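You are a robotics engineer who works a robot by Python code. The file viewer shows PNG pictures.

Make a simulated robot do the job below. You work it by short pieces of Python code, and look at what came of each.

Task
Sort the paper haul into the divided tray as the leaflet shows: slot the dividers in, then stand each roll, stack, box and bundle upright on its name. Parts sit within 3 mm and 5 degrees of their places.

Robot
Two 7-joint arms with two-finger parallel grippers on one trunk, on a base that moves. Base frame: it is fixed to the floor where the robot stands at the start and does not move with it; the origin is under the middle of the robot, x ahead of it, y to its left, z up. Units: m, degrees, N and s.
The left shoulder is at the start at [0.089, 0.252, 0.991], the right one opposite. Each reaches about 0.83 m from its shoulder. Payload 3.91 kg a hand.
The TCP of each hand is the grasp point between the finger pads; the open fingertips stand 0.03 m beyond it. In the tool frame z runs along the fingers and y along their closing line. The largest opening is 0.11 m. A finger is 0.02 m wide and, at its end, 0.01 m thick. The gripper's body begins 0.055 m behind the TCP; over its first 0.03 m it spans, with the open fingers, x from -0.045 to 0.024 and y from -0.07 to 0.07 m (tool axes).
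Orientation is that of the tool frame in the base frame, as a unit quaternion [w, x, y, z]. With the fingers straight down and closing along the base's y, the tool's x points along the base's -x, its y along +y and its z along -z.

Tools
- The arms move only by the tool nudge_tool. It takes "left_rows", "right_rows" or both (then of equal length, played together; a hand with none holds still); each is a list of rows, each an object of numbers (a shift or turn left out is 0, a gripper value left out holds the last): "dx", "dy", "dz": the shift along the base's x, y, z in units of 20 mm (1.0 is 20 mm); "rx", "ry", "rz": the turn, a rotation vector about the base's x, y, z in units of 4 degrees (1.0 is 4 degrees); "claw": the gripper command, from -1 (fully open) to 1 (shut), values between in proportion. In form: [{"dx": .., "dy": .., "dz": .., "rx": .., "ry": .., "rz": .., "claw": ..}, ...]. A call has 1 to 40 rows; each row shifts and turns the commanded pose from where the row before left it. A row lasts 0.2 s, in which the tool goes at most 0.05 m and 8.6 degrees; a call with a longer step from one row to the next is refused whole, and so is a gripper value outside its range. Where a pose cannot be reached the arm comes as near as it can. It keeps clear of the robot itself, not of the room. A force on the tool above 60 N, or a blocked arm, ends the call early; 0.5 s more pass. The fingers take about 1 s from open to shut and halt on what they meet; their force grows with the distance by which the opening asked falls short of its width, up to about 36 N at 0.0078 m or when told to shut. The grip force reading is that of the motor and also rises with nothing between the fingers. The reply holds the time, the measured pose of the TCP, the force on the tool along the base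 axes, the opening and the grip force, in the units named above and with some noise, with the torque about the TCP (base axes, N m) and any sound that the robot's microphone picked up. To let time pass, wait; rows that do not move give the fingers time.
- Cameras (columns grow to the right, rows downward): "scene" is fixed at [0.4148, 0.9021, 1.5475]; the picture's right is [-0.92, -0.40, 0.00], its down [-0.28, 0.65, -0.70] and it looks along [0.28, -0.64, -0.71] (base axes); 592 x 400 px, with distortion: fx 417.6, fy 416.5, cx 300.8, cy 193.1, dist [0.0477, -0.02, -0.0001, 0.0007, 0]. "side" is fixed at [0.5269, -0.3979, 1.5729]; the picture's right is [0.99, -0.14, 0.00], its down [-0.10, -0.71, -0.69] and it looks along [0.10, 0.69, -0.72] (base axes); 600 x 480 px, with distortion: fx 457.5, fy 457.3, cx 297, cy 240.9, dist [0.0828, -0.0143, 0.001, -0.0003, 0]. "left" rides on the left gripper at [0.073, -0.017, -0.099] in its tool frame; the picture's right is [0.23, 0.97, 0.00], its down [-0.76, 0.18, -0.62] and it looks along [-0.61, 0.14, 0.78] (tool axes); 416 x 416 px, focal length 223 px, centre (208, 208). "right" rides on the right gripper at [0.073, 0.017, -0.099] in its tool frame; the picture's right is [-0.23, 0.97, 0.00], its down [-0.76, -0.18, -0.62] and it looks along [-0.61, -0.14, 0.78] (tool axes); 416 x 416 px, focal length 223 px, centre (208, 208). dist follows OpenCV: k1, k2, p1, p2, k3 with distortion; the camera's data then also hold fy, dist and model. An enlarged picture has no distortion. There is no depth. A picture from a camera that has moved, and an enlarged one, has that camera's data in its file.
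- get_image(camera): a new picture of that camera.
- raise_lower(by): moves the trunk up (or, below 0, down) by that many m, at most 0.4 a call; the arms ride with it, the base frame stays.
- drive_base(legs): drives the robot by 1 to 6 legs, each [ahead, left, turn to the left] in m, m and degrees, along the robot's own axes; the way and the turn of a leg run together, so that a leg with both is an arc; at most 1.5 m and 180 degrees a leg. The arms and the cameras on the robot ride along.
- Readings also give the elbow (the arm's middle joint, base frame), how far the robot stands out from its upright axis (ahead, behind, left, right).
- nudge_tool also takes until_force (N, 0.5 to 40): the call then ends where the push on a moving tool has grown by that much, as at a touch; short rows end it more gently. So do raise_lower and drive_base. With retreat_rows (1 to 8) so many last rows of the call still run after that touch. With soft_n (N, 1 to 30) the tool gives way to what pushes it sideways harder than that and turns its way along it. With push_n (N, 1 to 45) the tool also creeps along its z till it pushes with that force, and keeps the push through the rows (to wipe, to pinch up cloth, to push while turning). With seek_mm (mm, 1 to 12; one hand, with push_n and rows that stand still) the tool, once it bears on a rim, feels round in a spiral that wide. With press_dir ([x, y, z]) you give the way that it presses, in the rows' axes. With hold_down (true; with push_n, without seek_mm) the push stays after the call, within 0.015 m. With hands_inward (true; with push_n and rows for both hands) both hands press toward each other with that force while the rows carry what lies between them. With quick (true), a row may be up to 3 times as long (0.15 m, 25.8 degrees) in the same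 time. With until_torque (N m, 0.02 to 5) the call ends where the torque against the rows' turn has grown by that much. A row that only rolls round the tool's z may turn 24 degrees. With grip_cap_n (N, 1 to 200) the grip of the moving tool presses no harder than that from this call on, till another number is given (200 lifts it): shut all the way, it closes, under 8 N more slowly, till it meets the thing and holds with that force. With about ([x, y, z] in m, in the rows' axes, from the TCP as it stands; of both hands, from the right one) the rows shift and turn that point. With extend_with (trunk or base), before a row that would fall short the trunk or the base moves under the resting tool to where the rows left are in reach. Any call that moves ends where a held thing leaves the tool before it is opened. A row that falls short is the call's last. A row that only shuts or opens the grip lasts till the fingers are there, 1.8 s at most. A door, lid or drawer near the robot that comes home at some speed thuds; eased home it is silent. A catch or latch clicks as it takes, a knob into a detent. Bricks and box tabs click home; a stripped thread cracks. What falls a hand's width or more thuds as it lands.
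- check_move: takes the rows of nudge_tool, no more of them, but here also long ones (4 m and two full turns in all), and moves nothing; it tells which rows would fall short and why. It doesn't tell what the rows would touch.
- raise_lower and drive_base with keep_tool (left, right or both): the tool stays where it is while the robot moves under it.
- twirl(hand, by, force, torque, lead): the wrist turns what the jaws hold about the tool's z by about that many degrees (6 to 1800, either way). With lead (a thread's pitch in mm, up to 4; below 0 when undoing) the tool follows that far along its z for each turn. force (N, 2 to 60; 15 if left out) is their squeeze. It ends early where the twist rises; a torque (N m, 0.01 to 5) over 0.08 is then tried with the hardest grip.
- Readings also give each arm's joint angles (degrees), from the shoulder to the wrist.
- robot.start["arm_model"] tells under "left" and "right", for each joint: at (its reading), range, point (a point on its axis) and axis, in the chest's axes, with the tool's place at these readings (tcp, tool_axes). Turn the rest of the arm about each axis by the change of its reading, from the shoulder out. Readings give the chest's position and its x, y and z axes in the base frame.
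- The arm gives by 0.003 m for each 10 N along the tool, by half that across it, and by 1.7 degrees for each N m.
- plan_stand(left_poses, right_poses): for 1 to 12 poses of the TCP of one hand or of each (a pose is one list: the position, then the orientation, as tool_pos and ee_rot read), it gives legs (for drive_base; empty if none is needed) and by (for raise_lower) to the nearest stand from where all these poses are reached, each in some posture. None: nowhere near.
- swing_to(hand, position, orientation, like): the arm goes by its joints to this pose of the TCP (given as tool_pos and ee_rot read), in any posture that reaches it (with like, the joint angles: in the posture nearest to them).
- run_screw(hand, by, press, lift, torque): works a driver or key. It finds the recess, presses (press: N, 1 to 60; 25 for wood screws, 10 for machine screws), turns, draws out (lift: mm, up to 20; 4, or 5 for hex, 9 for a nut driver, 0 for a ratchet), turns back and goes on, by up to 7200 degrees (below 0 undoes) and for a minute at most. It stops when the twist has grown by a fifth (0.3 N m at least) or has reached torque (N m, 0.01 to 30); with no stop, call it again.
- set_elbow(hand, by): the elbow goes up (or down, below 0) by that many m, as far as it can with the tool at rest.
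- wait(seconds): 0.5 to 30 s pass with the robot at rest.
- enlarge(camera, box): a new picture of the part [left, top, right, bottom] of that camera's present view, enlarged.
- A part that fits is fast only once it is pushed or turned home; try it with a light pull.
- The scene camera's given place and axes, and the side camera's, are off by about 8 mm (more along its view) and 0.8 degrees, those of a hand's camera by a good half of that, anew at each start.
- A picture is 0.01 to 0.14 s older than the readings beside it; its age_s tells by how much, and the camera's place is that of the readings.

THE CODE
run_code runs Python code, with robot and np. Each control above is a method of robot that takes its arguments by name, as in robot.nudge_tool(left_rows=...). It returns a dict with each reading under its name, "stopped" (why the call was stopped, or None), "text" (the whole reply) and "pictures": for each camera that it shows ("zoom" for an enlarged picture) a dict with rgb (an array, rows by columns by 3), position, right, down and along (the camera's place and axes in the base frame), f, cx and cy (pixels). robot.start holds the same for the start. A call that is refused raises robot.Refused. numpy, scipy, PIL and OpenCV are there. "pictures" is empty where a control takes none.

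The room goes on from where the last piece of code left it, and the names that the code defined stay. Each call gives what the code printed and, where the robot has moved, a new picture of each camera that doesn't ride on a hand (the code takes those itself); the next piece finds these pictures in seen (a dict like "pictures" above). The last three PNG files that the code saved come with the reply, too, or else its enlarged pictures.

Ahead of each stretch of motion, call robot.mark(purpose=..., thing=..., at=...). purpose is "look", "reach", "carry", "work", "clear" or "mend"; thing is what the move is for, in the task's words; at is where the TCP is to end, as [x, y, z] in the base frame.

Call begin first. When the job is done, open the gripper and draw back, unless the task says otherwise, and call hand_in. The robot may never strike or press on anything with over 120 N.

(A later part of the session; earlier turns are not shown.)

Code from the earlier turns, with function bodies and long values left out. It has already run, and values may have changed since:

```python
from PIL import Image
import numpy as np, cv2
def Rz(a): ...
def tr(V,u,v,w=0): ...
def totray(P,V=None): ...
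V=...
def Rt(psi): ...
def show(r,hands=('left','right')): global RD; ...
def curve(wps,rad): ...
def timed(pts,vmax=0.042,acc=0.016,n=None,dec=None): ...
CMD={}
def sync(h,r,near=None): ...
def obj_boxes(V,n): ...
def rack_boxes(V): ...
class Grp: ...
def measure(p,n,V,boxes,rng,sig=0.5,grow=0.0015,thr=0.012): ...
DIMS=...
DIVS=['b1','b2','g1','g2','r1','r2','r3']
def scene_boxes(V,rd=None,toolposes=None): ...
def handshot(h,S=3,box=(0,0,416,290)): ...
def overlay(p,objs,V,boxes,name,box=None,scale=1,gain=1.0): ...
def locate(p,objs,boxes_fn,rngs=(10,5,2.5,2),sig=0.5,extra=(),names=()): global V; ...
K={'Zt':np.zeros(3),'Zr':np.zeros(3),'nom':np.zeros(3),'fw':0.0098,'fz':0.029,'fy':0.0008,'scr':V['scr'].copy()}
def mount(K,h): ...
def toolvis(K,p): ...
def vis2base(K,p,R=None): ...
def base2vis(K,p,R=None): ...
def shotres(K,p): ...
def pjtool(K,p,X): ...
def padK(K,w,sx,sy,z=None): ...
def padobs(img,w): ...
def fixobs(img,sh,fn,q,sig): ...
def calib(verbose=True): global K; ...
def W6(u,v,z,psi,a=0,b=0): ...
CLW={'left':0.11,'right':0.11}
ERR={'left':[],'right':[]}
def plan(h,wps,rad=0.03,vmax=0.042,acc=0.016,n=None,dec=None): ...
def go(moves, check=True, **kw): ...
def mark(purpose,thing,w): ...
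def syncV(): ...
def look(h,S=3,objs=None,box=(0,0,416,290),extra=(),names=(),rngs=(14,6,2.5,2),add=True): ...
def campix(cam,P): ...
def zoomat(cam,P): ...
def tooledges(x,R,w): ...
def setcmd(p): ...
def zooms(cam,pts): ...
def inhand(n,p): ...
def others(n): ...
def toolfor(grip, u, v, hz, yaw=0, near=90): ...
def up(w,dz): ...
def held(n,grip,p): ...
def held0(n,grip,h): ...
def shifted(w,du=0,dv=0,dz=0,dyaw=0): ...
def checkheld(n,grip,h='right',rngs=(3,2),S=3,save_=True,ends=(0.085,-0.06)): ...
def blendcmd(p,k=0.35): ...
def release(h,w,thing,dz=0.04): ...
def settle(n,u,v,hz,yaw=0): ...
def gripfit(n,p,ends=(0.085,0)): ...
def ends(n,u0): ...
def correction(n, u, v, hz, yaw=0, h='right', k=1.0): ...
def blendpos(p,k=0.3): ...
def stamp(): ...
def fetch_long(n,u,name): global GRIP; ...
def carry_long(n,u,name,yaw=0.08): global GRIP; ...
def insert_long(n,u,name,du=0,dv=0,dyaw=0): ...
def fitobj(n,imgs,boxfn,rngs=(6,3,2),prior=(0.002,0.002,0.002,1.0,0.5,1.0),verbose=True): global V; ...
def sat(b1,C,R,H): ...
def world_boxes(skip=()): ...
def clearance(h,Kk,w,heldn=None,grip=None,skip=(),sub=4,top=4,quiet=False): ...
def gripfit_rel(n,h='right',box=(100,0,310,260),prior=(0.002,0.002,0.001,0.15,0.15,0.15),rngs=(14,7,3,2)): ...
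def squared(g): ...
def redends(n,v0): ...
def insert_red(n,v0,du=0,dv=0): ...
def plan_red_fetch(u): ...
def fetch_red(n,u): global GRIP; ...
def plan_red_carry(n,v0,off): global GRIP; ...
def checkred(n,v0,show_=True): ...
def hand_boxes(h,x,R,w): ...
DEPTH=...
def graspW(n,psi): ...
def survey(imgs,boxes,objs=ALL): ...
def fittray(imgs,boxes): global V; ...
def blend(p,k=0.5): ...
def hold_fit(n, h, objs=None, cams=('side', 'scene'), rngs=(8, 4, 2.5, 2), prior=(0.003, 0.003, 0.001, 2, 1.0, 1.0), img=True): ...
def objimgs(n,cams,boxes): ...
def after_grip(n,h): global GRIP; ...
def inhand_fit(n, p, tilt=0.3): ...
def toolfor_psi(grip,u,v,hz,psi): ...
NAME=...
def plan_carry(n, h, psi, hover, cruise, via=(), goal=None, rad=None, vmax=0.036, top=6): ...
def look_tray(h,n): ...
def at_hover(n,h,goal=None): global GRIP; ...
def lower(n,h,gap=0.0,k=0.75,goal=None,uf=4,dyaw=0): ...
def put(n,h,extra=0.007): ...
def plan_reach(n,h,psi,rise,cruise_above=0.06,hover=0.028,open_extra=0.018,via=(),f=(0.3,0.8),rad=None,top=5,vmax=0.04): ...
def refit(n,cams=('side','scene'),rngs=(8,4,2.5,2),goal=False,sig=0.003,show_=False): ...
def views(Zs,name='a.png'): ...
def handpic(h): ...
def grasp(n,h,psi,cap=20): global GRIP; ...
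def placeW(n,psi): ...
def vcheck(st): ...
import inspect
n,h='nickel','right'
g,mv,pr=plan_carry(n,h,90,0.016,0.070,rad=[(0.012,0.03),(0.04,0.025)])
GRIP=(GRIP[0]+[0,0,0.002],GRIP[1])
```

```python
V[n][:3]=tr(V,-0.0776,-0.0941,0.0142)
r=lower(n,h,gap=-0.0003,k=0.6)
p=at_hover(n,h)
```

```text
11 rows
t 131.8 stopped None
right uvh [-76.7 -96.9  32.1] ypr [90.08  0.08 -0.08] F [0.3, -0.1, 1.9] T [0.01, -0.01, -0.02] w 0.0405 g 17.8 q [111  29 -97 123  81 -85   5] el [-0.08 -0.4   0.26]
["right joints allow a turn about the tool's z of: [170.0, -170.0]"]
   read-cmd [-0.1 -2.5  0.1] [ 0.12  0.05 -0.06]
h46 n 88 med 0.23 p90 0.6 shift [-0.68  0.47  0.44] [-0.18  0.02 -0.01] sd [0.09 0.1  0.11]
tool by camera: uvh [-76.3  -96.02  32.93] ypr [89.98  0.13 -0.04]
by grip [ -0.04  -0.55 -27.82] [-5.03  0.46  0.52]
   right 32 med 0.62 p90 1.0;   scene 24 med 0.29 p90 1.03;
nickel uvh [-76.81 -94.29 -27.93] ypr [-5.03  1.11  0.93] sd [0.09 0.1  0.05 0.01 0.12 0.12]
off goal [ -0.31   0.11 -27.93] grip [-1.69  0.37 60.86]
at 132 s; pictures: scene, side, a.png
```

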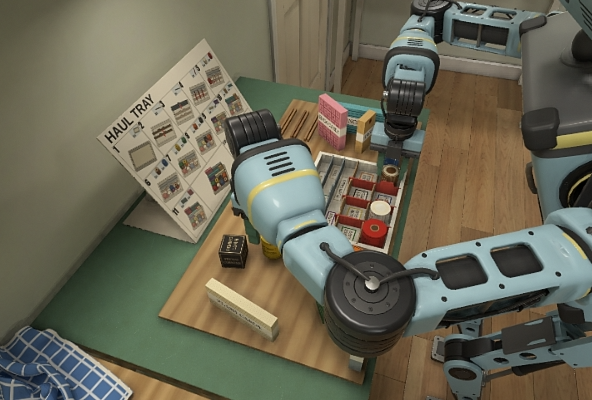

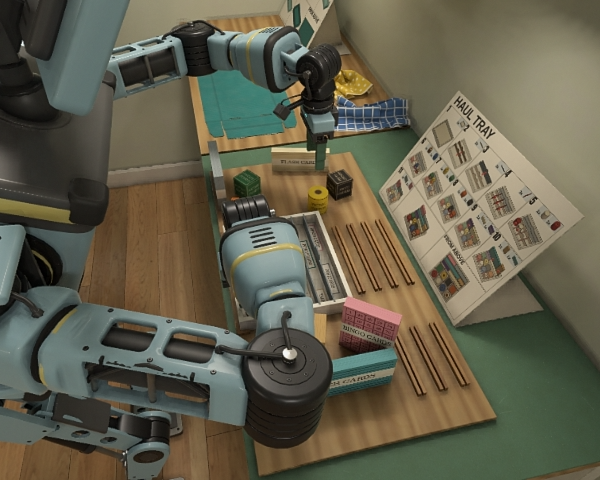

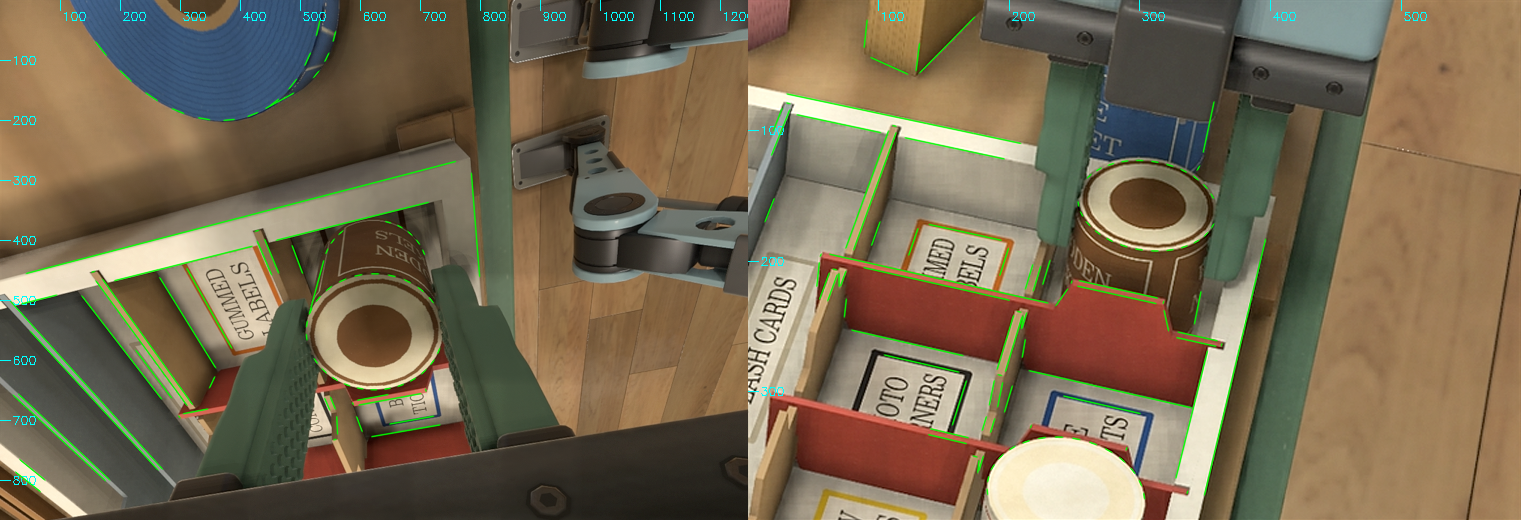

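```python
put(n,h,extra=0.008)
CMD[h]=CMD[h]+np.array([0,-0.0012,0,0,0,0])
prev=n;n='blue'
g,mv=plan_reach(n,h,90,rise=0.042,cruise_above=0.045,hover=0.024,open_extra=0.016,f=(0.35,0.8),rad=[(0.018,0.03),(0.03,0.016)],vmax=0.03)
for k in plan(h,mv['wps'],mv['rad'],mv['vmax'],dec=0.008): print(np.round(totray(k[:3])*1000,0),end=' ')
```

```text
t 132.3 stopped None
right uvh [-76.8 -96.9  32. ] ypr [90.08  0.08 -0.08] F [-0.1, -0.4, -0.6] T [0.04, 0.06, 0.01] w 0.0497 g 0.0 q [111  29 -97 123  80 -85   5] el [-0.08 -0.4   0.26]
["right joints allow a turn about the tool's z of: [170.0, -170.0]"]
8 rows; nearest: [(('tip', 'tray'), np.float64(2.8), 'row', np.float64(0.0)), (('tip', 'b1'), np.float64(2.8), 'row', np.float64(0.0)), (('tip', 'nickel'), np.float64(3.6), 'row', np.float64(1.5)), (('finger', 'nickel'), np.float64(12.8), 'row', np.float64(0.0)), (('tip', 'blue'), np.float64(13.4), 'row', np.float64(8.0))]
  min per row [3, 4, 10, 26, 28, 27, 17, 13]
  descent: 3 rows; nearest: [(('tip', 'blue'), np.float64(7.9), 'row', np.float64(1.0)), (('finger', 'blue'), np.float64(19.4), 'row', np.float64(3.0)), (('body', 'tags'), np.float64(20.5), 'row', np.float64(3.0)), (('holder', 'tags'), np.float64(23.2), 'row', np.float64(3.0))]
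  min per row [8, 8, 8]
[-76. -96.  32.] [-76. -96.  39.] [-76. -96.  60.] [ -73. -116.   75.] [ -69. -142.   78.] [ -65. -165.   79.] [ -62. -180.   73.] [ -62. -183.   64.] [ -62. -183.   60.]
at 132 s; pictures: scene, side
```

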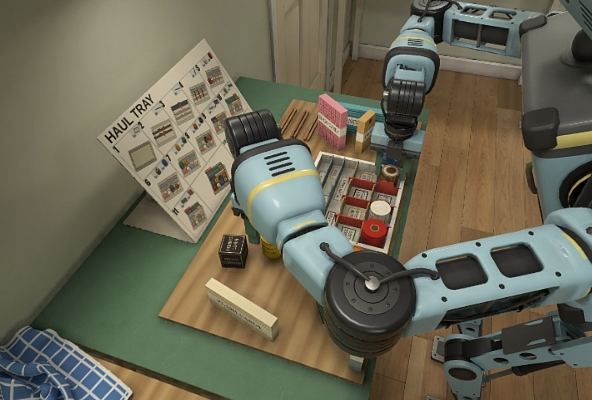

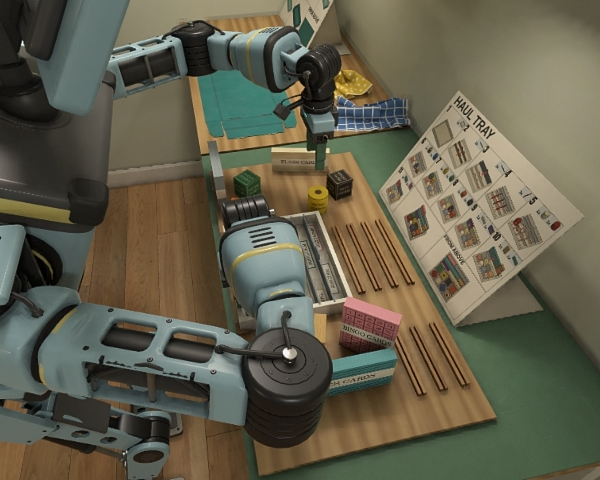

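```python
mark('reach',NAME[n],g)
r=go({h:mv})
views(refit(prev,cams=('scene',),goal=True)[:1]+refit(n,cams=('scene',))[:1]+[handpic(h)])
```

```text
8 rows
t 134.5 stopped None
right uvh [ -62.5 -184.    58.7] ypr [90.08 -0.08 -0.08] F [-0.8, 1.2, -0.1] T [0.04, -0.02, 0.0] w 0.0656 g 0.1 q [113  46 -94 128  84 -86  -7] el [-0.13 -0.49  0.27]
["right joints allow a turn about the tool's z of: [180.0, -160.0]"]
   read-cmd [-0.5 -1.1 -1. ] [ 0.12 -0.11 -0.05]
nickel: ['scene'] edges 29/33 med 0.09 p80 0.22 moved [ 0.3 -1.6  0. ] OFF GOAL [ 0.1 -1.6] yaw -5.0
blue: ['scene'] edges 36/36 med 0.29 p80 0.53 moved [-0.1 -0.1 -0. ]
at 135 s; pictures: scene, side, a.png
```

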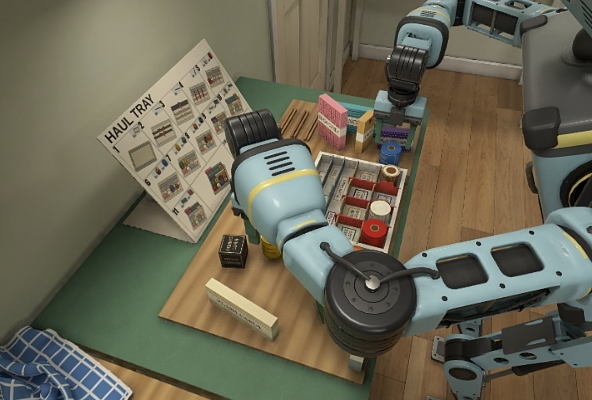

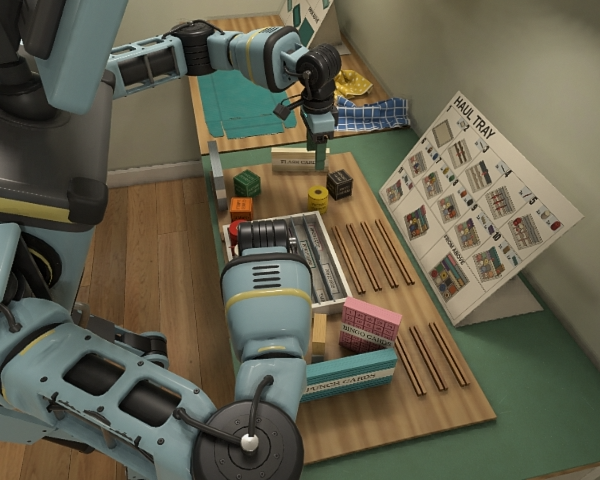

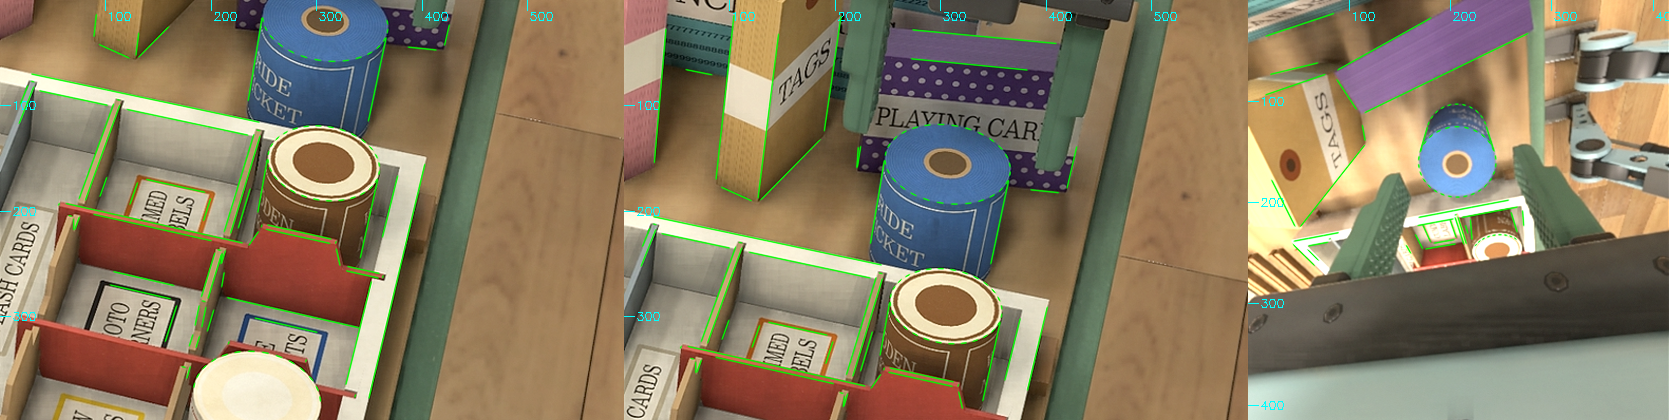

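```python
CMD[h]=CMD[h]+0.5*ERR[h][-1]*[1,1,1,1,1,1]
p=grasp(n,h,90,cap=20)
```

```text
5 rows
t 136.7 stopped None
right uvh [ -62.4 -182.    35.3] ypr [90.08  0.    0.  ] F [1.2, -0.1, 0.4] T [-0.01, 0.01, 0.01] w 0.0485 g 16.7 q [111  45 -96 127  81 -85  -7] el [-0.13 -0.48  0.26]
["right joints allow a turn about the tool's z of: [180.0, -160.0]"]
   read-cmd [-0.5  1.  -0.4] [ 0.12 -0.02  0.03]
   right 39 med 0.54 p90 1.34;
blue uvh [ -60.87 -182.06  -33.95] ypr [-4.86  1.66 -0.56] sd [0.09 0.09 0.13 0.01 0.1  0.13]
grip [ 1.13 -0.56 69.47] [94.9  -1.74 -0.76]
at 137 s; pictures: scene, side, a.png
```

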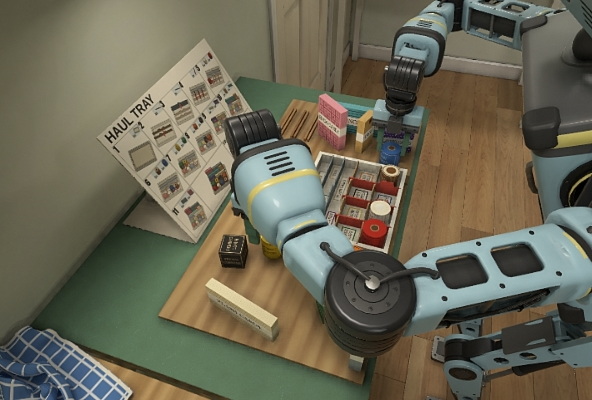

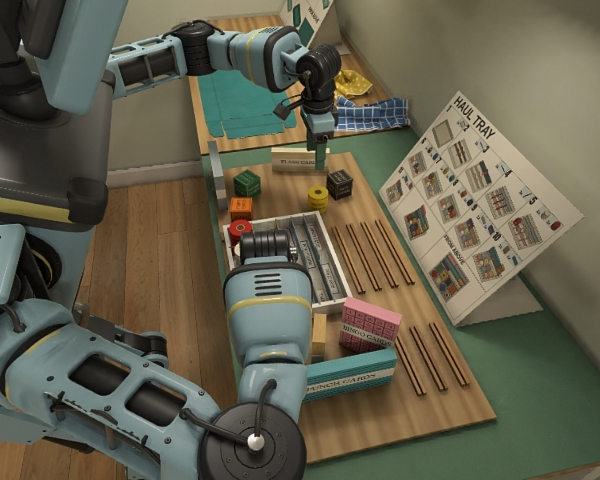

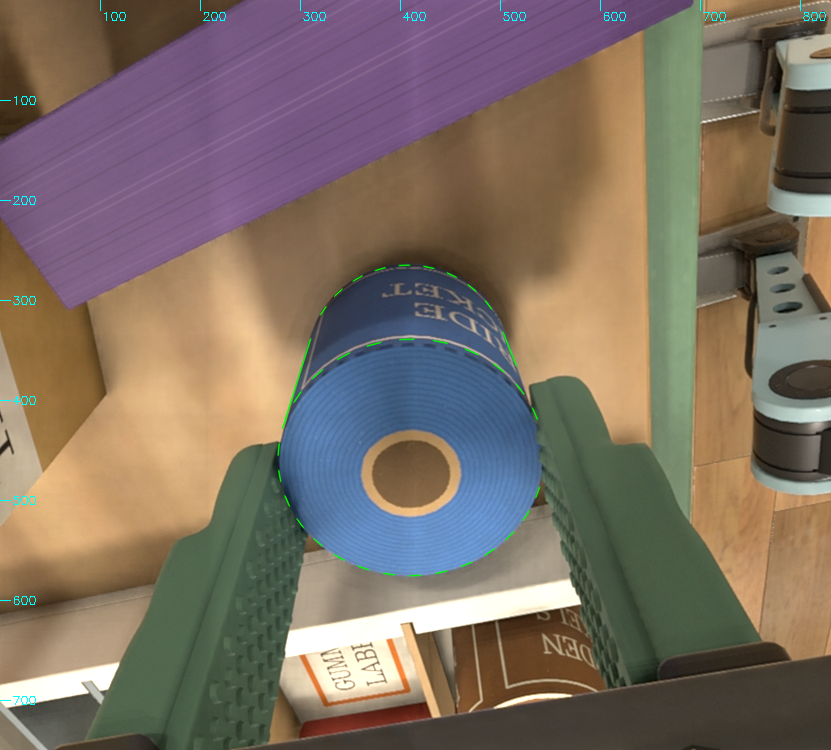

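```python
print(p.keys(),p['rgb'].shape,p['f'],p['cx'],p['cy'])
import cv2
def core_fit(p,guess,ztop,hsvlo=(10,50,120),hsvhi=(30,170,255),rad=0.014):
    # back-project the tan core's outline to the plane z=ztop of the tool frame
    Rm,om=mount(K,p['cam'])
    img=p['rgb'];hs=cv2.cvtColor(np.ascontiguousarray(img),cv2.COLOR_RGB2HSV);m=cv2.inRange(hs,np.array(hsvlo),np.array(hsvhi))
    yy,xx=np.mgrid[:m.shape[0],:m.shape[1]];d=np.stack([(xx-p['cx'])/p['f'],(yy-p['cy'])/p['f'],np.ones(m.shape)],-1)@Rm
    P=om+d*((ztop-om[2])/d[...,2])[...,None];m[np.hypot(P[...,0]-guess[0],P[...,1]-guess[1])>rad]=0
    c=max(cv2.findContours(m,cv2.RETR_EXTERNAL,cv2.CHAIN_APPROX_NONE)[0],key=cv2.contourArea)[:,0];Q=P[c[:,1],c[:,0],:2]
    s=np.linalg.lstsq(np.c_[2*Q,np.ones(len(Q))],(Q**2).sum(1),rcond=None)[0];r=np.sqrt(s[2]+s[:2]@s[:2]);res=np.hypot(*(Q-s[:2]).T)-r
    return s[:2],r,res.std()
print(mount(K,'right'))
for zt in (0.018,0.019,0.020): print(zt,core_fit(p,(0,0),zt))
```

```text
dict_keys(['position', 'right', 'down', 'along', 'f', 'cx', 'cy', 'age_s', 'rgb', 'cam', 'shot', 'rd', 'cmd', '_R', '_o', 'true', '_lin']) (750, 831, 3) 669 414 564
(array([[-0.2316,  0.9728, -0.0113],
       [-0.7578, -0.1877, -0.6249],
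       [-0.61  , -0.1361,  0.7806]]), array([ 0.0665,  0.0147, -0.0914]))
0.018 (array([ 0.0022, -0.0001]), np.float64(0.008464591393889765), np.float64(0.0008174309020037754))
0.019 (array([ 0.0016, -0.0002]), np.float64(0.0085419759879058), np.float64(0.0008249039808027574))
0.02 (array([ 0.001 , -0.0003]), np.float64(0.008619360581921833), np.float64(0.0008323770596017388))
at 137 s; pictures: none, as the robot has not moved
```

```python
img=p['rgb'];print(img[440,412],img[472,412],img[400,412],img[320,412],img[560,412],img[600,412])
def circ_fit(p,mask,ztop,sel=None,seed=None):
    Rm,om=mount(K,p['cam'])
    cs=cv2.findContours(mask.astype(np.uint8),cv2.RETR_EXTERNAL,cv2.CHAIN_APPROX_NONE)[0]
    c=max(cs,key=cv2.contourArea)[:,0].astype(float)
    d=np.c_[(c[:,0]-p['cx'])/p['f'],(c[:,1]-p['cy'])/p['f'],np.ones(len(c))]@Rm;Q=(om+d*((ztop-om[2])/d[:,2])[:,None])[:,:2]
    w=np.ones(len(Q),bool)
    for it in range(6):
        s=np.linalg.lstsq(np.c_[2*Q[w],np.ones(w.sum())],(Q[w]**2).sum(1),rcond=None)[0];r=np.sqrt(s[2]+s[:2]@s[:2]);res=np.hypot(*(Q-s[:2]).T)-r;w=np.abs(res)<max(0.0002,2*np.median(np.abs(res)))
    return np.round(s[:2]*1000,2),round(r*1000,2),round(res[w].std()*1000,2),w.mean()
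f=cv2.GaussianBlur(img,(0,0),1.2).astype(int)
m=np.zeros(img.shape[:2],bool);m[410:535,340:480]=True;m&=(f[...,0]-f[...,2])>-15
for zt in (0.018,0.019,0.020): print(zt,circ_fit(p,m,zt))
m2=((f[...,2]-f[...,0])>55)&(f[...,2]>135)
for zt in (0.018,0.019,0.020): print(zt,circ_fit(p,m2,zt))
Image.fromarray((np.dstack([m,m2,m2])*255).astype(np.uint8)).save('a.png')
```

```text
[83 61 36] [76 56 34] [38 60 90] [41 55 81] [ 66 102 149] [129 120 107]
0.018 (array([ 2.25, -0.03]), np.float64(9.46), np.float64(0.08), np.float64(0.9774436090225563))
0.019 (array([ 1.66, -0.17]), np.float64(9.55), np.float64(0.08), np.float64(0.9774436090225563))
0.02 (array([ 1.08, -0.3 ]), np.float64(9.63), np.float64(0.08), np.float64(0.9774436090225563))
0.018 (array([-8.24,  0.87]), np.float64(15.76), np.float64(1.89), np.float64(0.7361376673040153))
0.019 (array([-8.92,  0.74]), np.float64(15.91), np.float64(1.91), np.float64(0.7361376673040153))
0.02 (array([-9.6 ,  0.62]), np.float64(16.05), np.float64(1.92), np.float64(0.7361376673040153))
at 137 s; pictures: a.png
```

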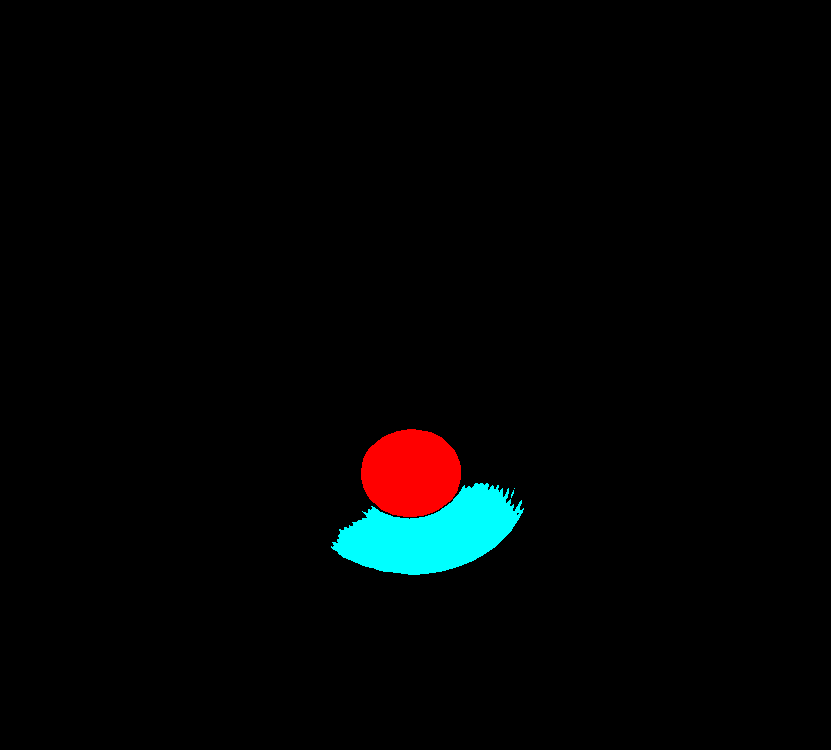

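```python
GRIP=(np.array([0.0013,-0.0002,0.0700]),Rt(90+V['Tyaw']).T@Rz(V['Tyaw']))
g,mv,pr=plan_carry(n,h,90,0.026,0.038,rad=[(0.014,0.03),(0.03,0.009)],vmax=0.032)
for k in plan(h,mv['wps'],mv['rad'],mv['vmax'],dec=0.007): print(np.round(totray(k[:3])*1000,0),end=' ')
assert pr[4:].min()>0.006
mark('carry',NAME[n],placeW(n,90))
r=go({h:mv})
GRIP0=GRIP
p=at_hover(n,h)
```

```text
11 rows; nearest: [(('blue', 'milk'), np.float64(13.1), 'row', np.float64(11.0)), (('blue', 'r2'), np.float64(14.0), 'row', np.float64(11.0)), (('blue', 'r1'), np.float64(14.0), 'row', np.float64(11.0)), (('blue', 'b1'), np.float64(14.1), 'row', np.float64(11.0)), (('blue', 'nickel'), np.float64(14.2), 'row', np.float64(9.2)), (('body', 'tags'), np.float64(20.6), 'row', np.float64(0.0))]
  min per row [21, 25, 25, 18, 18, 18, 18, 18, 16, 13, 13]
[ -62. -183.   36.] [ -62. -183.   44.] [ -62. -183.   65.] [ -62. -183.   95.] [ -64. -159.  107.] [ -67. -130.  107.] [ -70. -101.  107.] [-73. -74. 107.] [-75. -52. 107.] [-76. -37. 105.] [-77. -30.  99.] [-77. -30.  95.] 12 rows
t 139.4 stopped None
right uvh [-77.8 -29.3  95.8] ypr [90.08  0.08  0.08] F [0.1, -0.2, -0.5] T [0.01, -0.02, 0.02] w 0.0485 g 16.7 q [118  17 -92 116  90 -88   9] el [-0.06 -0.33  0.29]
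["right joints allow a turn about the tool's z of: [160.0, -180.0]"]
   read-cmd [-1.   0.4  0.5] [0.12 0.06 0.1 ]
h48 n 257 med 0.29 p90 0.77 shift [ 0.2  -0.8   0.48] [-0.03 -0.03 -0.06] sd [0.07 0.09 0.07]
tool by camera: uvh [-77.2  -29.08  96.03] ypr [90.05  0.21 -0.04]
by grip [-0.75  0.91 26.02] [0.05 0.04 0.21]
   right 42 med 0.44 p90 1.4;   scene 40 med 0.29 p90 0.67;
blue uvh [-77.15 -30.33  25.33] ypr [ 0.05 -0.14  0.11] sd [0.06 0.06 0.04 0.01 0.08 0.09]
off goal [-0.65  0.92 25.33] grip [ 1.29 -0.3  70.7 ]
at 139 s; pictures: scene, side, a.png
```

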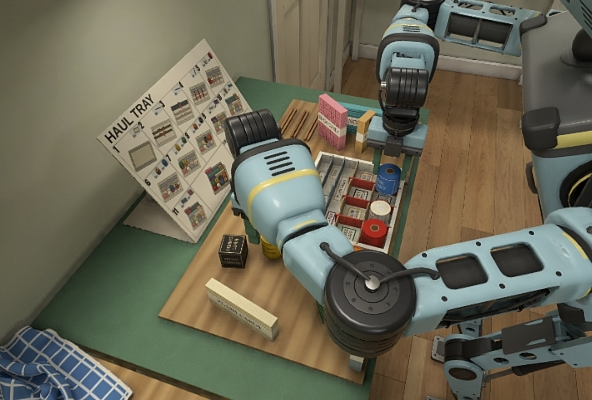

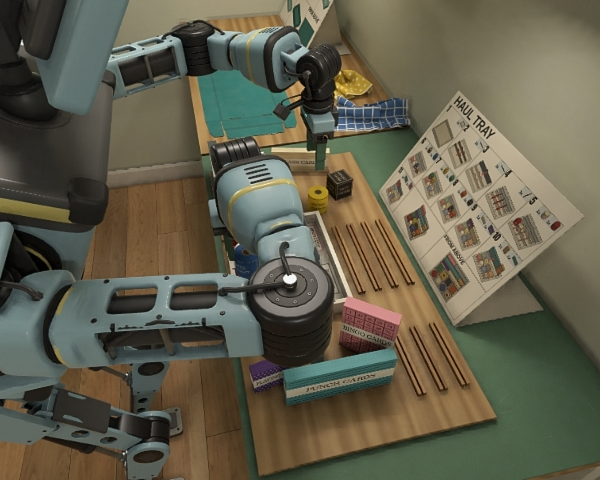

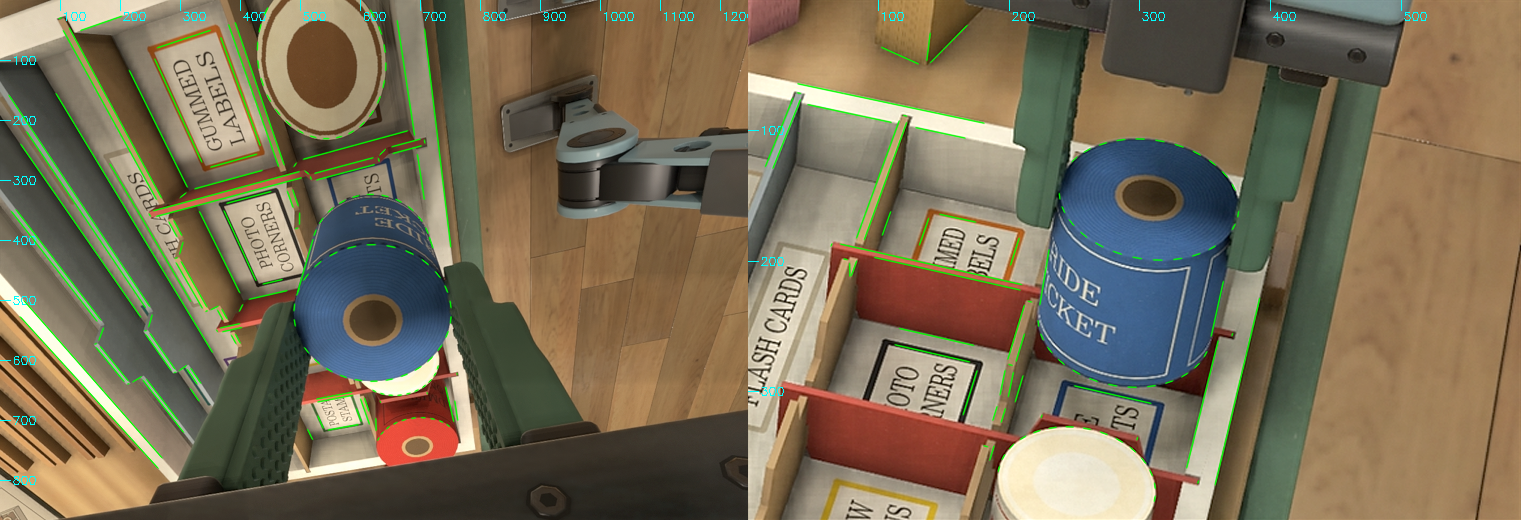

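```python
r=lower(n,h,gap=0.0,k=0.6)
p=at_hover(n,h)
```

```text
13 rows
t 142.4 stopped None
right uvh [-77.5 -30.6  42.6] ypr [90.08  0.    0.  ] F [0.0, -0.3, -0.5] T [-0.01, -0.01, 0.0] w 0.0485 g 17.2 q [113  17 -96 116  83 -85   9] el [-0.06 -0.34  0.26]
["right joints allow a turn about the tool's z of: [170.0, -180.0]"]
   read-cmd [-0.9 -0.4  0.7] [ 0.12 -0.02  0.03]
h49 n 166 med 0.31 p90 1.09 shift [-0.73  0.01 -0.13] [0.13 0.13 0.01] sd [0.05 0.07 0.05]
tool by camera: uvh [-76.4  -30.41  43.94] ypr [90.07  0.24 -0.07]
by grip [  0.1   -0.36 -26.76] [ 0.07 -0.11  0.15]
   right 34 med 0.36 p90 1.46;   scene 26 med 0.26 p90 0.43;
blue uvh [-76.3  -31.57 -26.59] ypr [ 0.07 -0.01  0.04] sd [0.09 0.11 0.05 0.01 0.13 0.11]
off goal [  0.2   -0.32 -26.59] grip [ 1.26 -0.41 70.53]
at 142 s; pictures: scene, side, a.png
```

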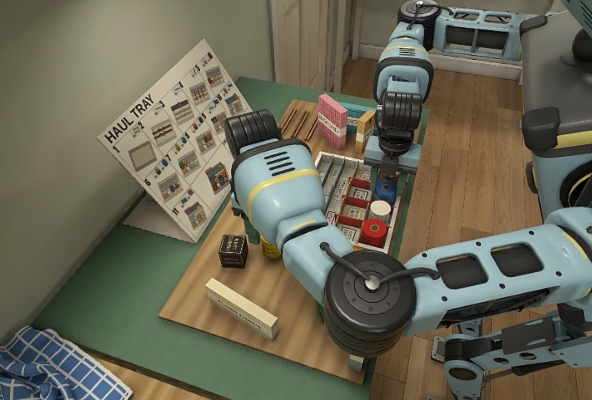

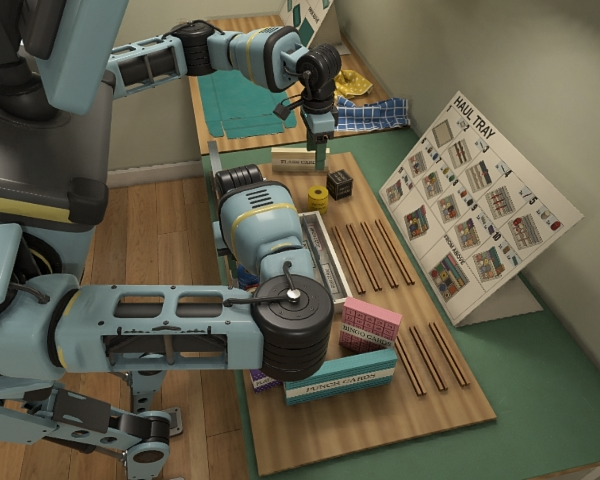

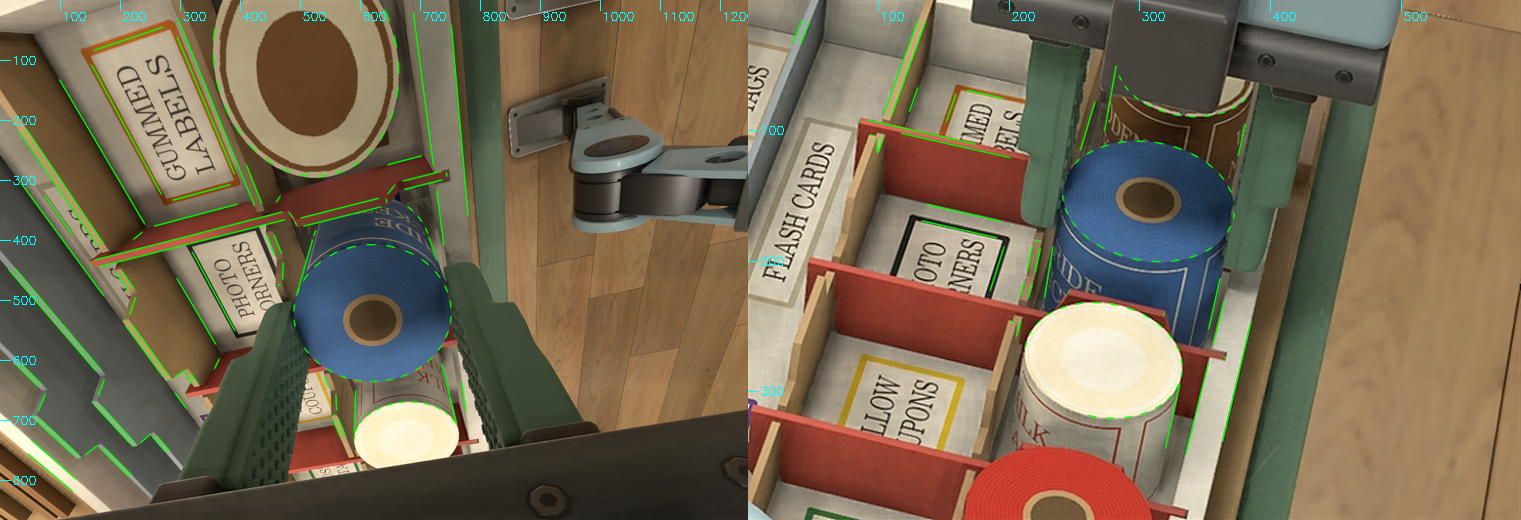

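```python
r=go({h:dict(wps=[up(CMD[h],-0.0013)],rad=0.001,vmax=0.002,acc=0.002,dec=0.002)},until_force=4)
put(n,h,extra=0.008)
park=W6(-0.130,-0.490,V['T'][2]+0.115,25)
a=up(CMD[h],0.075);b=W6(-0.105,-0.25,V['T'][2]+0.125,62)
wps=[a,b,park];rad=[(0.04,0.06),0.08]
Kk=plan(h,wps,rad,vmax=0.045,dec=0.012);w0=CLW[h]
clearance(h,Kk,lambda t:w0+(0.038-w0)*np.clip((t-0.35)/0.45,0,1),top=6)
for k in Kk: print(np.round(totray(k[:3])*1000,0),round(k[3]-V['Tyaw']),end=' ')
mvp=dict(wps=wps,rad=rad,vmax=0.045,dec=0.012,claw=(0.038,0.35,0.8))
```

```text
2 rows
t 143.0 stopped None
right uvh [-75.8 -29.4  43.1] ypr [90.08  0.17  0.15] F [-0.4, -0.4, -0.2] T [0.0, -0.05, 0.04] w 0.0485 g 17.2 q [112  17 -96 116  83 -85   9] el [-0.06 -0.34  0.26]
["right joints allow a turn about the tool's z of: [170.0, -180.0]"]
   read-cmd [0.6 1.  2.5] [0.12 0.15 0.18]
t 143.6 stopped None
right uvh [-75.8 -29.4  43.1] ypr [90.08  0.17  0.15] F [0.2, -0.4, -0.1] T [0.0, -0.01, -0.01] w 0.0577 g 0.1 q [112  17 -96 116  83 -85   9] el [-0.06 -0.34  0.26]
["right joints allow a turn about the tool's z of: [170.0, -180.0]"]
15 rows; nearest: [(('tip', 'b1'), np.float64(-0.6), 'row', np.float64(0.0)), (('tip', 'blue'), np.float64(4.2), 'row', np.float64(0.0)), (('tip', 'tray'), np.float64(11.4), 'row', np.float64(0.0)), (('finger', 'blue'), np.float64(18.4), 'row', np.float64(0.0)), (('tip', 'r2'), np.float64(19.5), 'row', np.float64(0.0)), (('tip', 'r1'), np.float64(20.9), 'row', np.float64(0.0))]
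  min per row [-1, 4, 23, 56, 66, 62, 44, 44, 43, 43, 62, 91, 119, 121, 126]
[-77. -30.  41.] 90 [-77. -30.  50.] 90 [-77. -30.  75.] 90 [-79. -48. 108.] 88 [-84. -89. 118.] 82 [ -90. -133.  120.] 77 [ -96. -176.  121.] 71 [-101. -220.  122.] 66 [-106. -263.  123.] 60 [-111. -306.  122.] 53 [-116. -350.  120.] 47 [-120. -393.  118.] 40 [-125. -434.  116.] 34 [-128. -464.  115.] 29 [-130. -482.  114.] 26 [-130. -490.  114.] 25
at 144 s; pictures: scene, side
```

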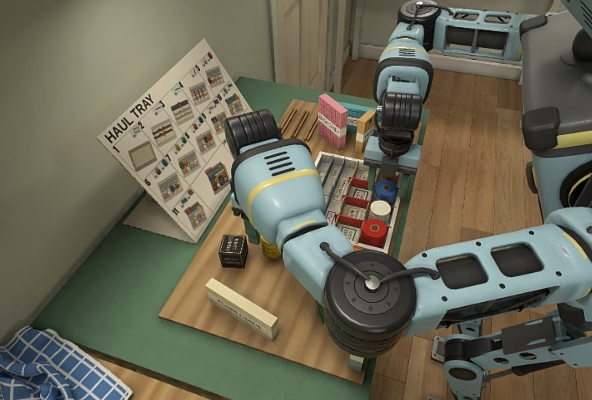

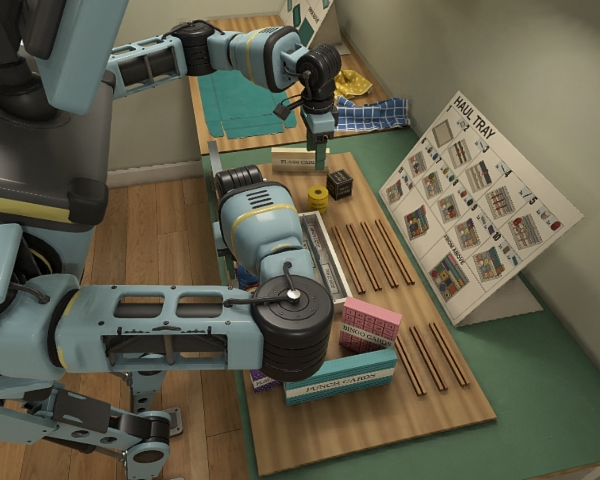

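```python
mark('clear',NAME[n],park)
r=go({h:mvp})
views(refit('blue',goal=True)[:2]+refit('nickel',goal=True)[:1]);refit('milk',goal=True);refit('red',goal=True);refit('yellow')
```

```text
15 rows
t 147.1 stopped None
right uvh [-131.  -488.1  116.4] ypr [25.05  0.36  0.02] F [-0.3, 0.3, 1.1] T [0.01, 0.03, 0.01] w 0.038 g 0.1 q [120 101 -90 128  92 -93   1] el [-0.42 -0.6   0.29]
["right joints allow a turn about the tool's z of: [170.0, -170.0]"]
   read-cmd [-0.7  1.6  2.3] [0.08 0.33 0.01]
blue: ['side', 'scene'] edges 71/72 med 0.23 p80 0.41 moved [ 0.3 -0.5 -0. ] OFF GOAL [ 0.3 -0.5] yaw 0.1
nickel: ['side', 'scene'] edges 63/67 med 0.20 p80 1.04 moved [0.1 0.5 0. ] OFF GOAL [ 0.3 -1.1] yaw -5.0
milk: ['side', 'scene'] edges 62/63 med 0.20 p80 0.27 moved [-0.  0. -0.] OFF GOAL [ 0.6 -0.2] yaw 15.0
red: ['side'] edges 34/36 med 0.24 p80 0.52 moved [-0. -0.  0.] OFF GOAL [0.6 0. ] yaw -4.8
yellow: ['side', 'scene'] edges 50/51 med 0.38 p80 0.68 moved [ 0.1 -0.2  0. ]
at 147 s; pictures: scene, side, a.png
```

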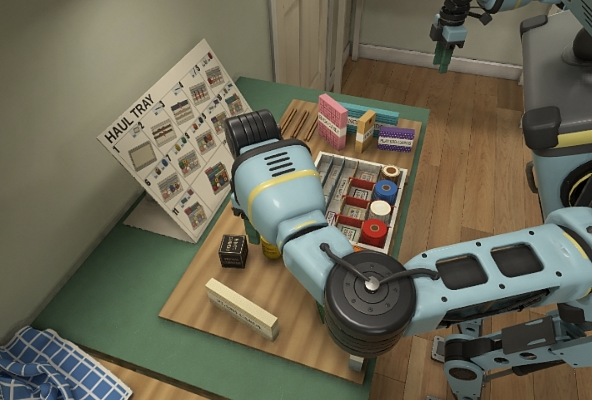

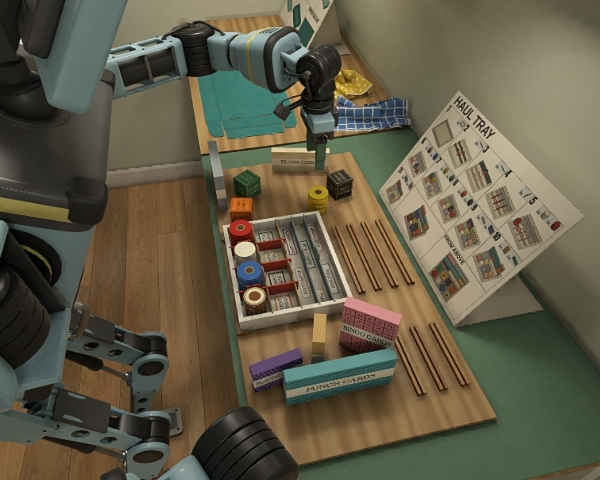

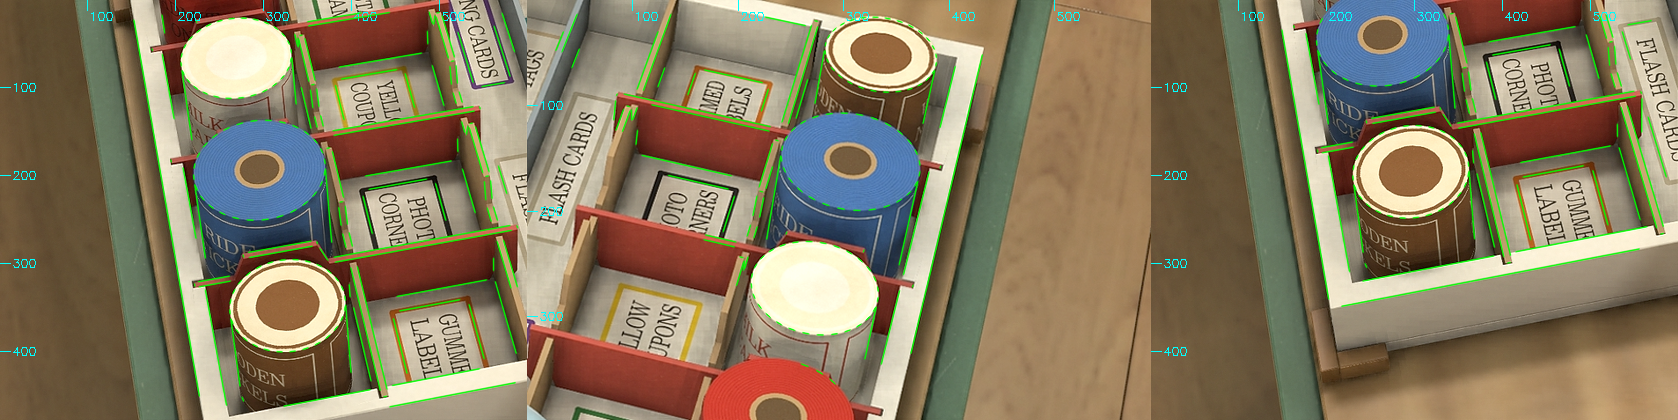

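```python
n,h='yellow','left'
sync(h,RD)
g=graspW(n,0);wps=[up(g,0.055),up(g,0.028)];rad=[(0.03,0.02)]
clearance(h,plan(h,wps,rad,vmax=0.03,dec=0.008),CLW[h],top=4)
clearance(h,timed(curve([up(g,0.028),g],0.01)),CLW[h],top=4)
mark('reach',NAME[n],g)
r=go({h:dict(wps=wps,rad=rad,vmax=0.03,dec=0.008)})
views(refit(n,cams=('side',))[:1]+[handpic(h)])
```

```text
6 rows; nearest: [(('tip', 'yellow'), np.float64(8.9), 'row', np.float64(6.0)), (('tip', 'tray'), np.float64(29.0), 'row', np.float64(6.0)), (('tip', 'black'), np.float64(33.5), 'row', np.float64(3.5)), (('tip', 'g2'), np.float64(37.0), 'row', np.float64(4.8))]
  min per row [64, 52, 36, 22, 12, 9]
3 rows; nearest: [(('tip', 'tray'), np.float64(1.0), 'row', np.float64(3.0)), (('tip', 'yellow'), np.float64(8.9), 'row', np.float64(0.0)), (('finger', 'yellow'), np.float64(10.9), 'row', np.float64(3.0)), (('tip', 'rack'), np.float64(28.5), 'row', np.float64(3.0))]
  min per row [9, 6, 1]
6 rows
t 148.6 stopped None
left uvh [125.  176.4  56.9] ypr [0.18 0.01 0.11] F [0.0, -0.1, 0.1] T [-0.01, -0.02, 0.01] w 0.0657 g 0.1 q [ 107   33  -83   84  -98   91 -129] el [-0.09  0.4   0.25]
["left joints allow a turn about the tool's z of: [40.0, -300.0]"]
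   read-cmd [ 2.1  0.4 -1.4] [ 0.22 -0.02  0.09]
yellow: ['side'] edges 22/23 med 0.41 p80 1.00 moved [-0.1  0.3 -0. ]
at 149 s; pictures: scene, side, a.png
```

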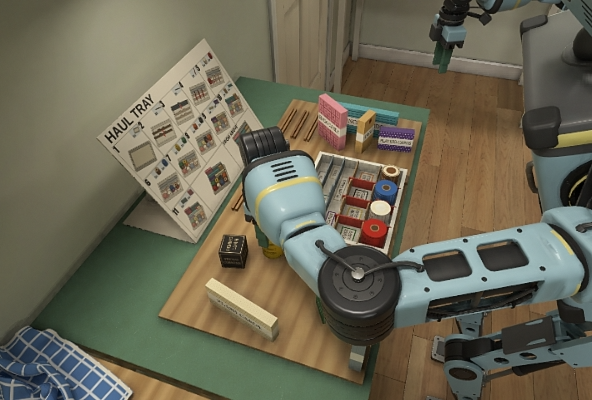

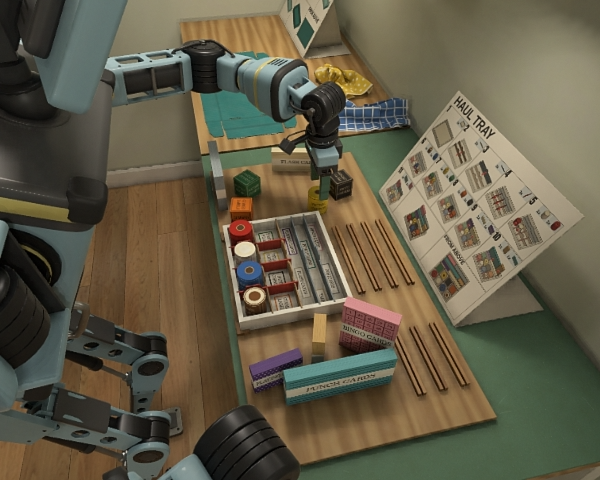

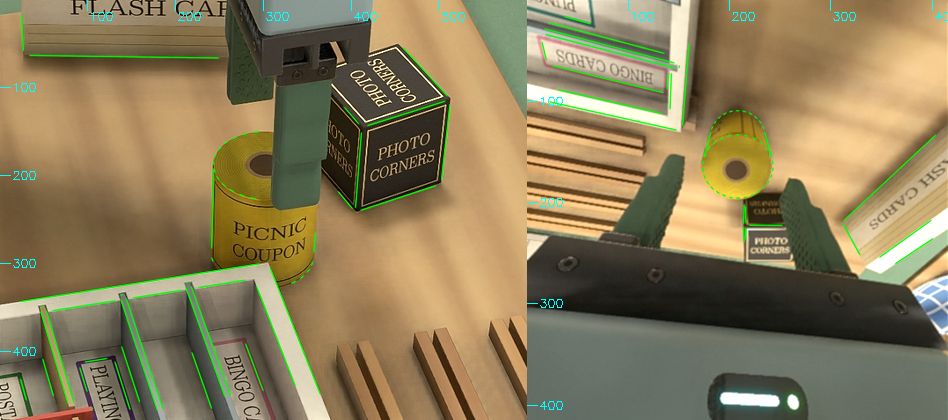

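```python
DEPTH['yellow']=0.015
p=look(h,objs=['tray','yellow']+DIVS,rngs=(8,4,2.5,2));blend(p,0.7)
p=grasp(n,h,0,cap=20)
```

```text
h50 n 79 med 0.34 p90 1.06 shift [-0.33  0.56 -0.5 ] [0.14 0.12 0.01] sd [0.17 0.16 0.1 ]
tool by camera: uvh [125.28 176.3   58.26] ypr [0.19 0.09 0.18]
cam-cmd [ 2.27  0.38 -0.78  0.19  0.09  0.18]
5 rows
t 150.9 stopped None
left uvh [123.1 175.   32.8] ypr [-0.16  0.    0.11] F [0.7, -0.5, 0.1] T [0.02, -0.04, 0.0] w 0.0465 g 17.3 q [ 105   33  -84   84 -100   89 -130] el [-0.09  0.4   0.23]
["left joints allow a turn about the tool's z of: [40.0, -310.0]"]
   read-cmd [ 0.4 -1.4 -0.5] [-0.13 -0.02  0.09]
   left 40 med 0.68 p90 1.47;
yellow uvh [123.32 175.14 -33.  ] ypr [-4.86  0.54 -1.72] sd [0.1  0.09 0.15 0.01 0.11 0.11]
grip [-0.27 -0.14 66.75] [ 4.52 -0.46 -1.75]
at 151 s; pictures: scene, side, a.png
```

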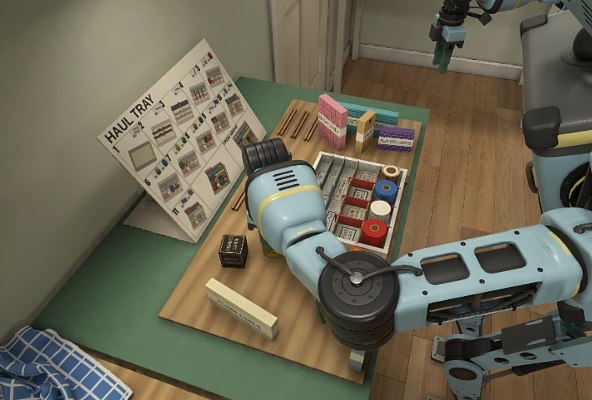

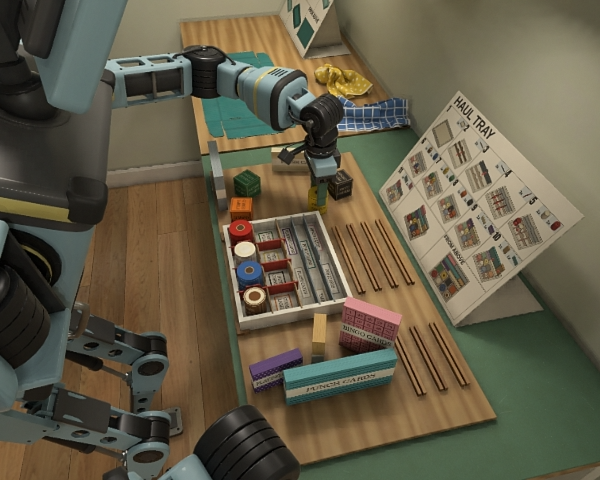

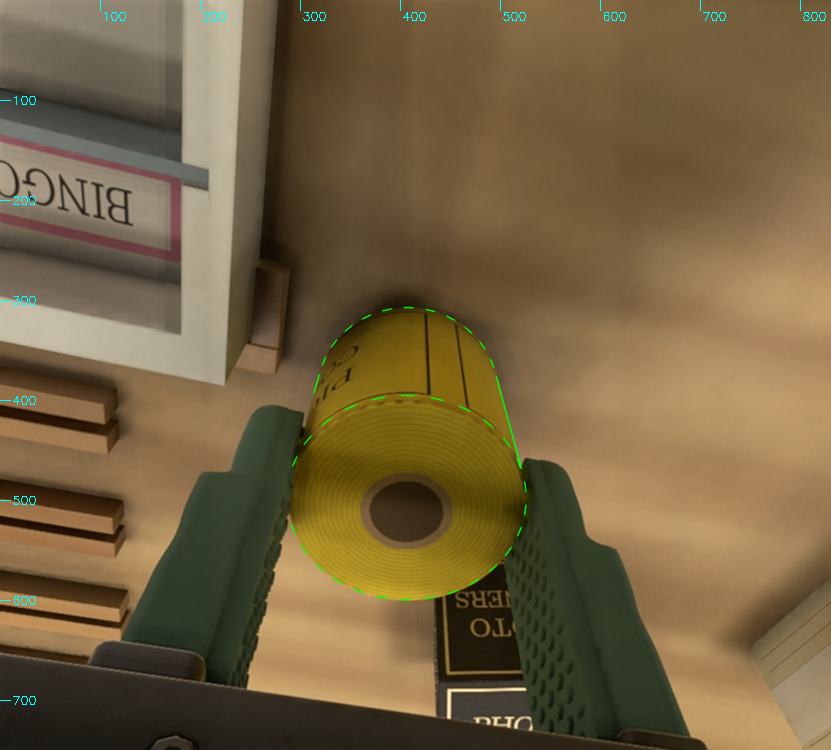

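```python
img=p['rgb'];f=cv2.GaussianBlur(img,(0,0),1.2).astype(int);print(f[510,406],f[478,406],f[450,406])
m=np.zeros(img.shape[:2],bool);m[465:555,350:465]=True;m&=f[...,1]<62
for zt in (0.012,0.013,0.014): print(zt,circ_fit(p,m,zt))
c=circ_fit(p,m,0.0132)[0]/1000
GRIP=(np.array([c[0],c[1],0.0132+0.054]),Rt(V['Tyaw']).T@Rz(V['Tyaw']));print(GRIP[0])
assert np.abs(c).max()<0.003
g,mv,pr=plan_carry(n,h,0,0.026,0.036,rad=[(0.02,0.035),(0.03,0.008)],vmax=0.034)
for k in plan(h,mv['wps'],mv['rad'],mv['vmax'],dec=0.007): print(np.round(totray(k[:3])*1000,0),end=' ')
assert pr[4:].min()>0.006
mark('carry',NAME[n],placeW(n,0))
r=go({h:mv})
p=at_hover(n,h)
```

```text
[36 25 12] [46 33 12] [78 61  6]
0.012 (array([4.17, 0.04]), np.float64(10.8), np.float64(0.64), np.float64(0.6938775510204082))
0.013 (array([3.53, 0.18]), np.float64(10.89), np.float64(0.64), np.float64(0.6938775510204082))
0.014 (array([2.89, 0.33]), np.float64(10.99), np.float64(0.65), np.float64(0.6938775510204082))
[0.0034 0.0002 0.0672]
Traceback (most recent call last):
  File "code107", line 7, in <module>
    assert np.abs(c).max()<0.003
           ^^^^^^^^^^^^^^^^^^^^^
AssertionError
at 151 s; pictures: none, as the robot has not moved
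```

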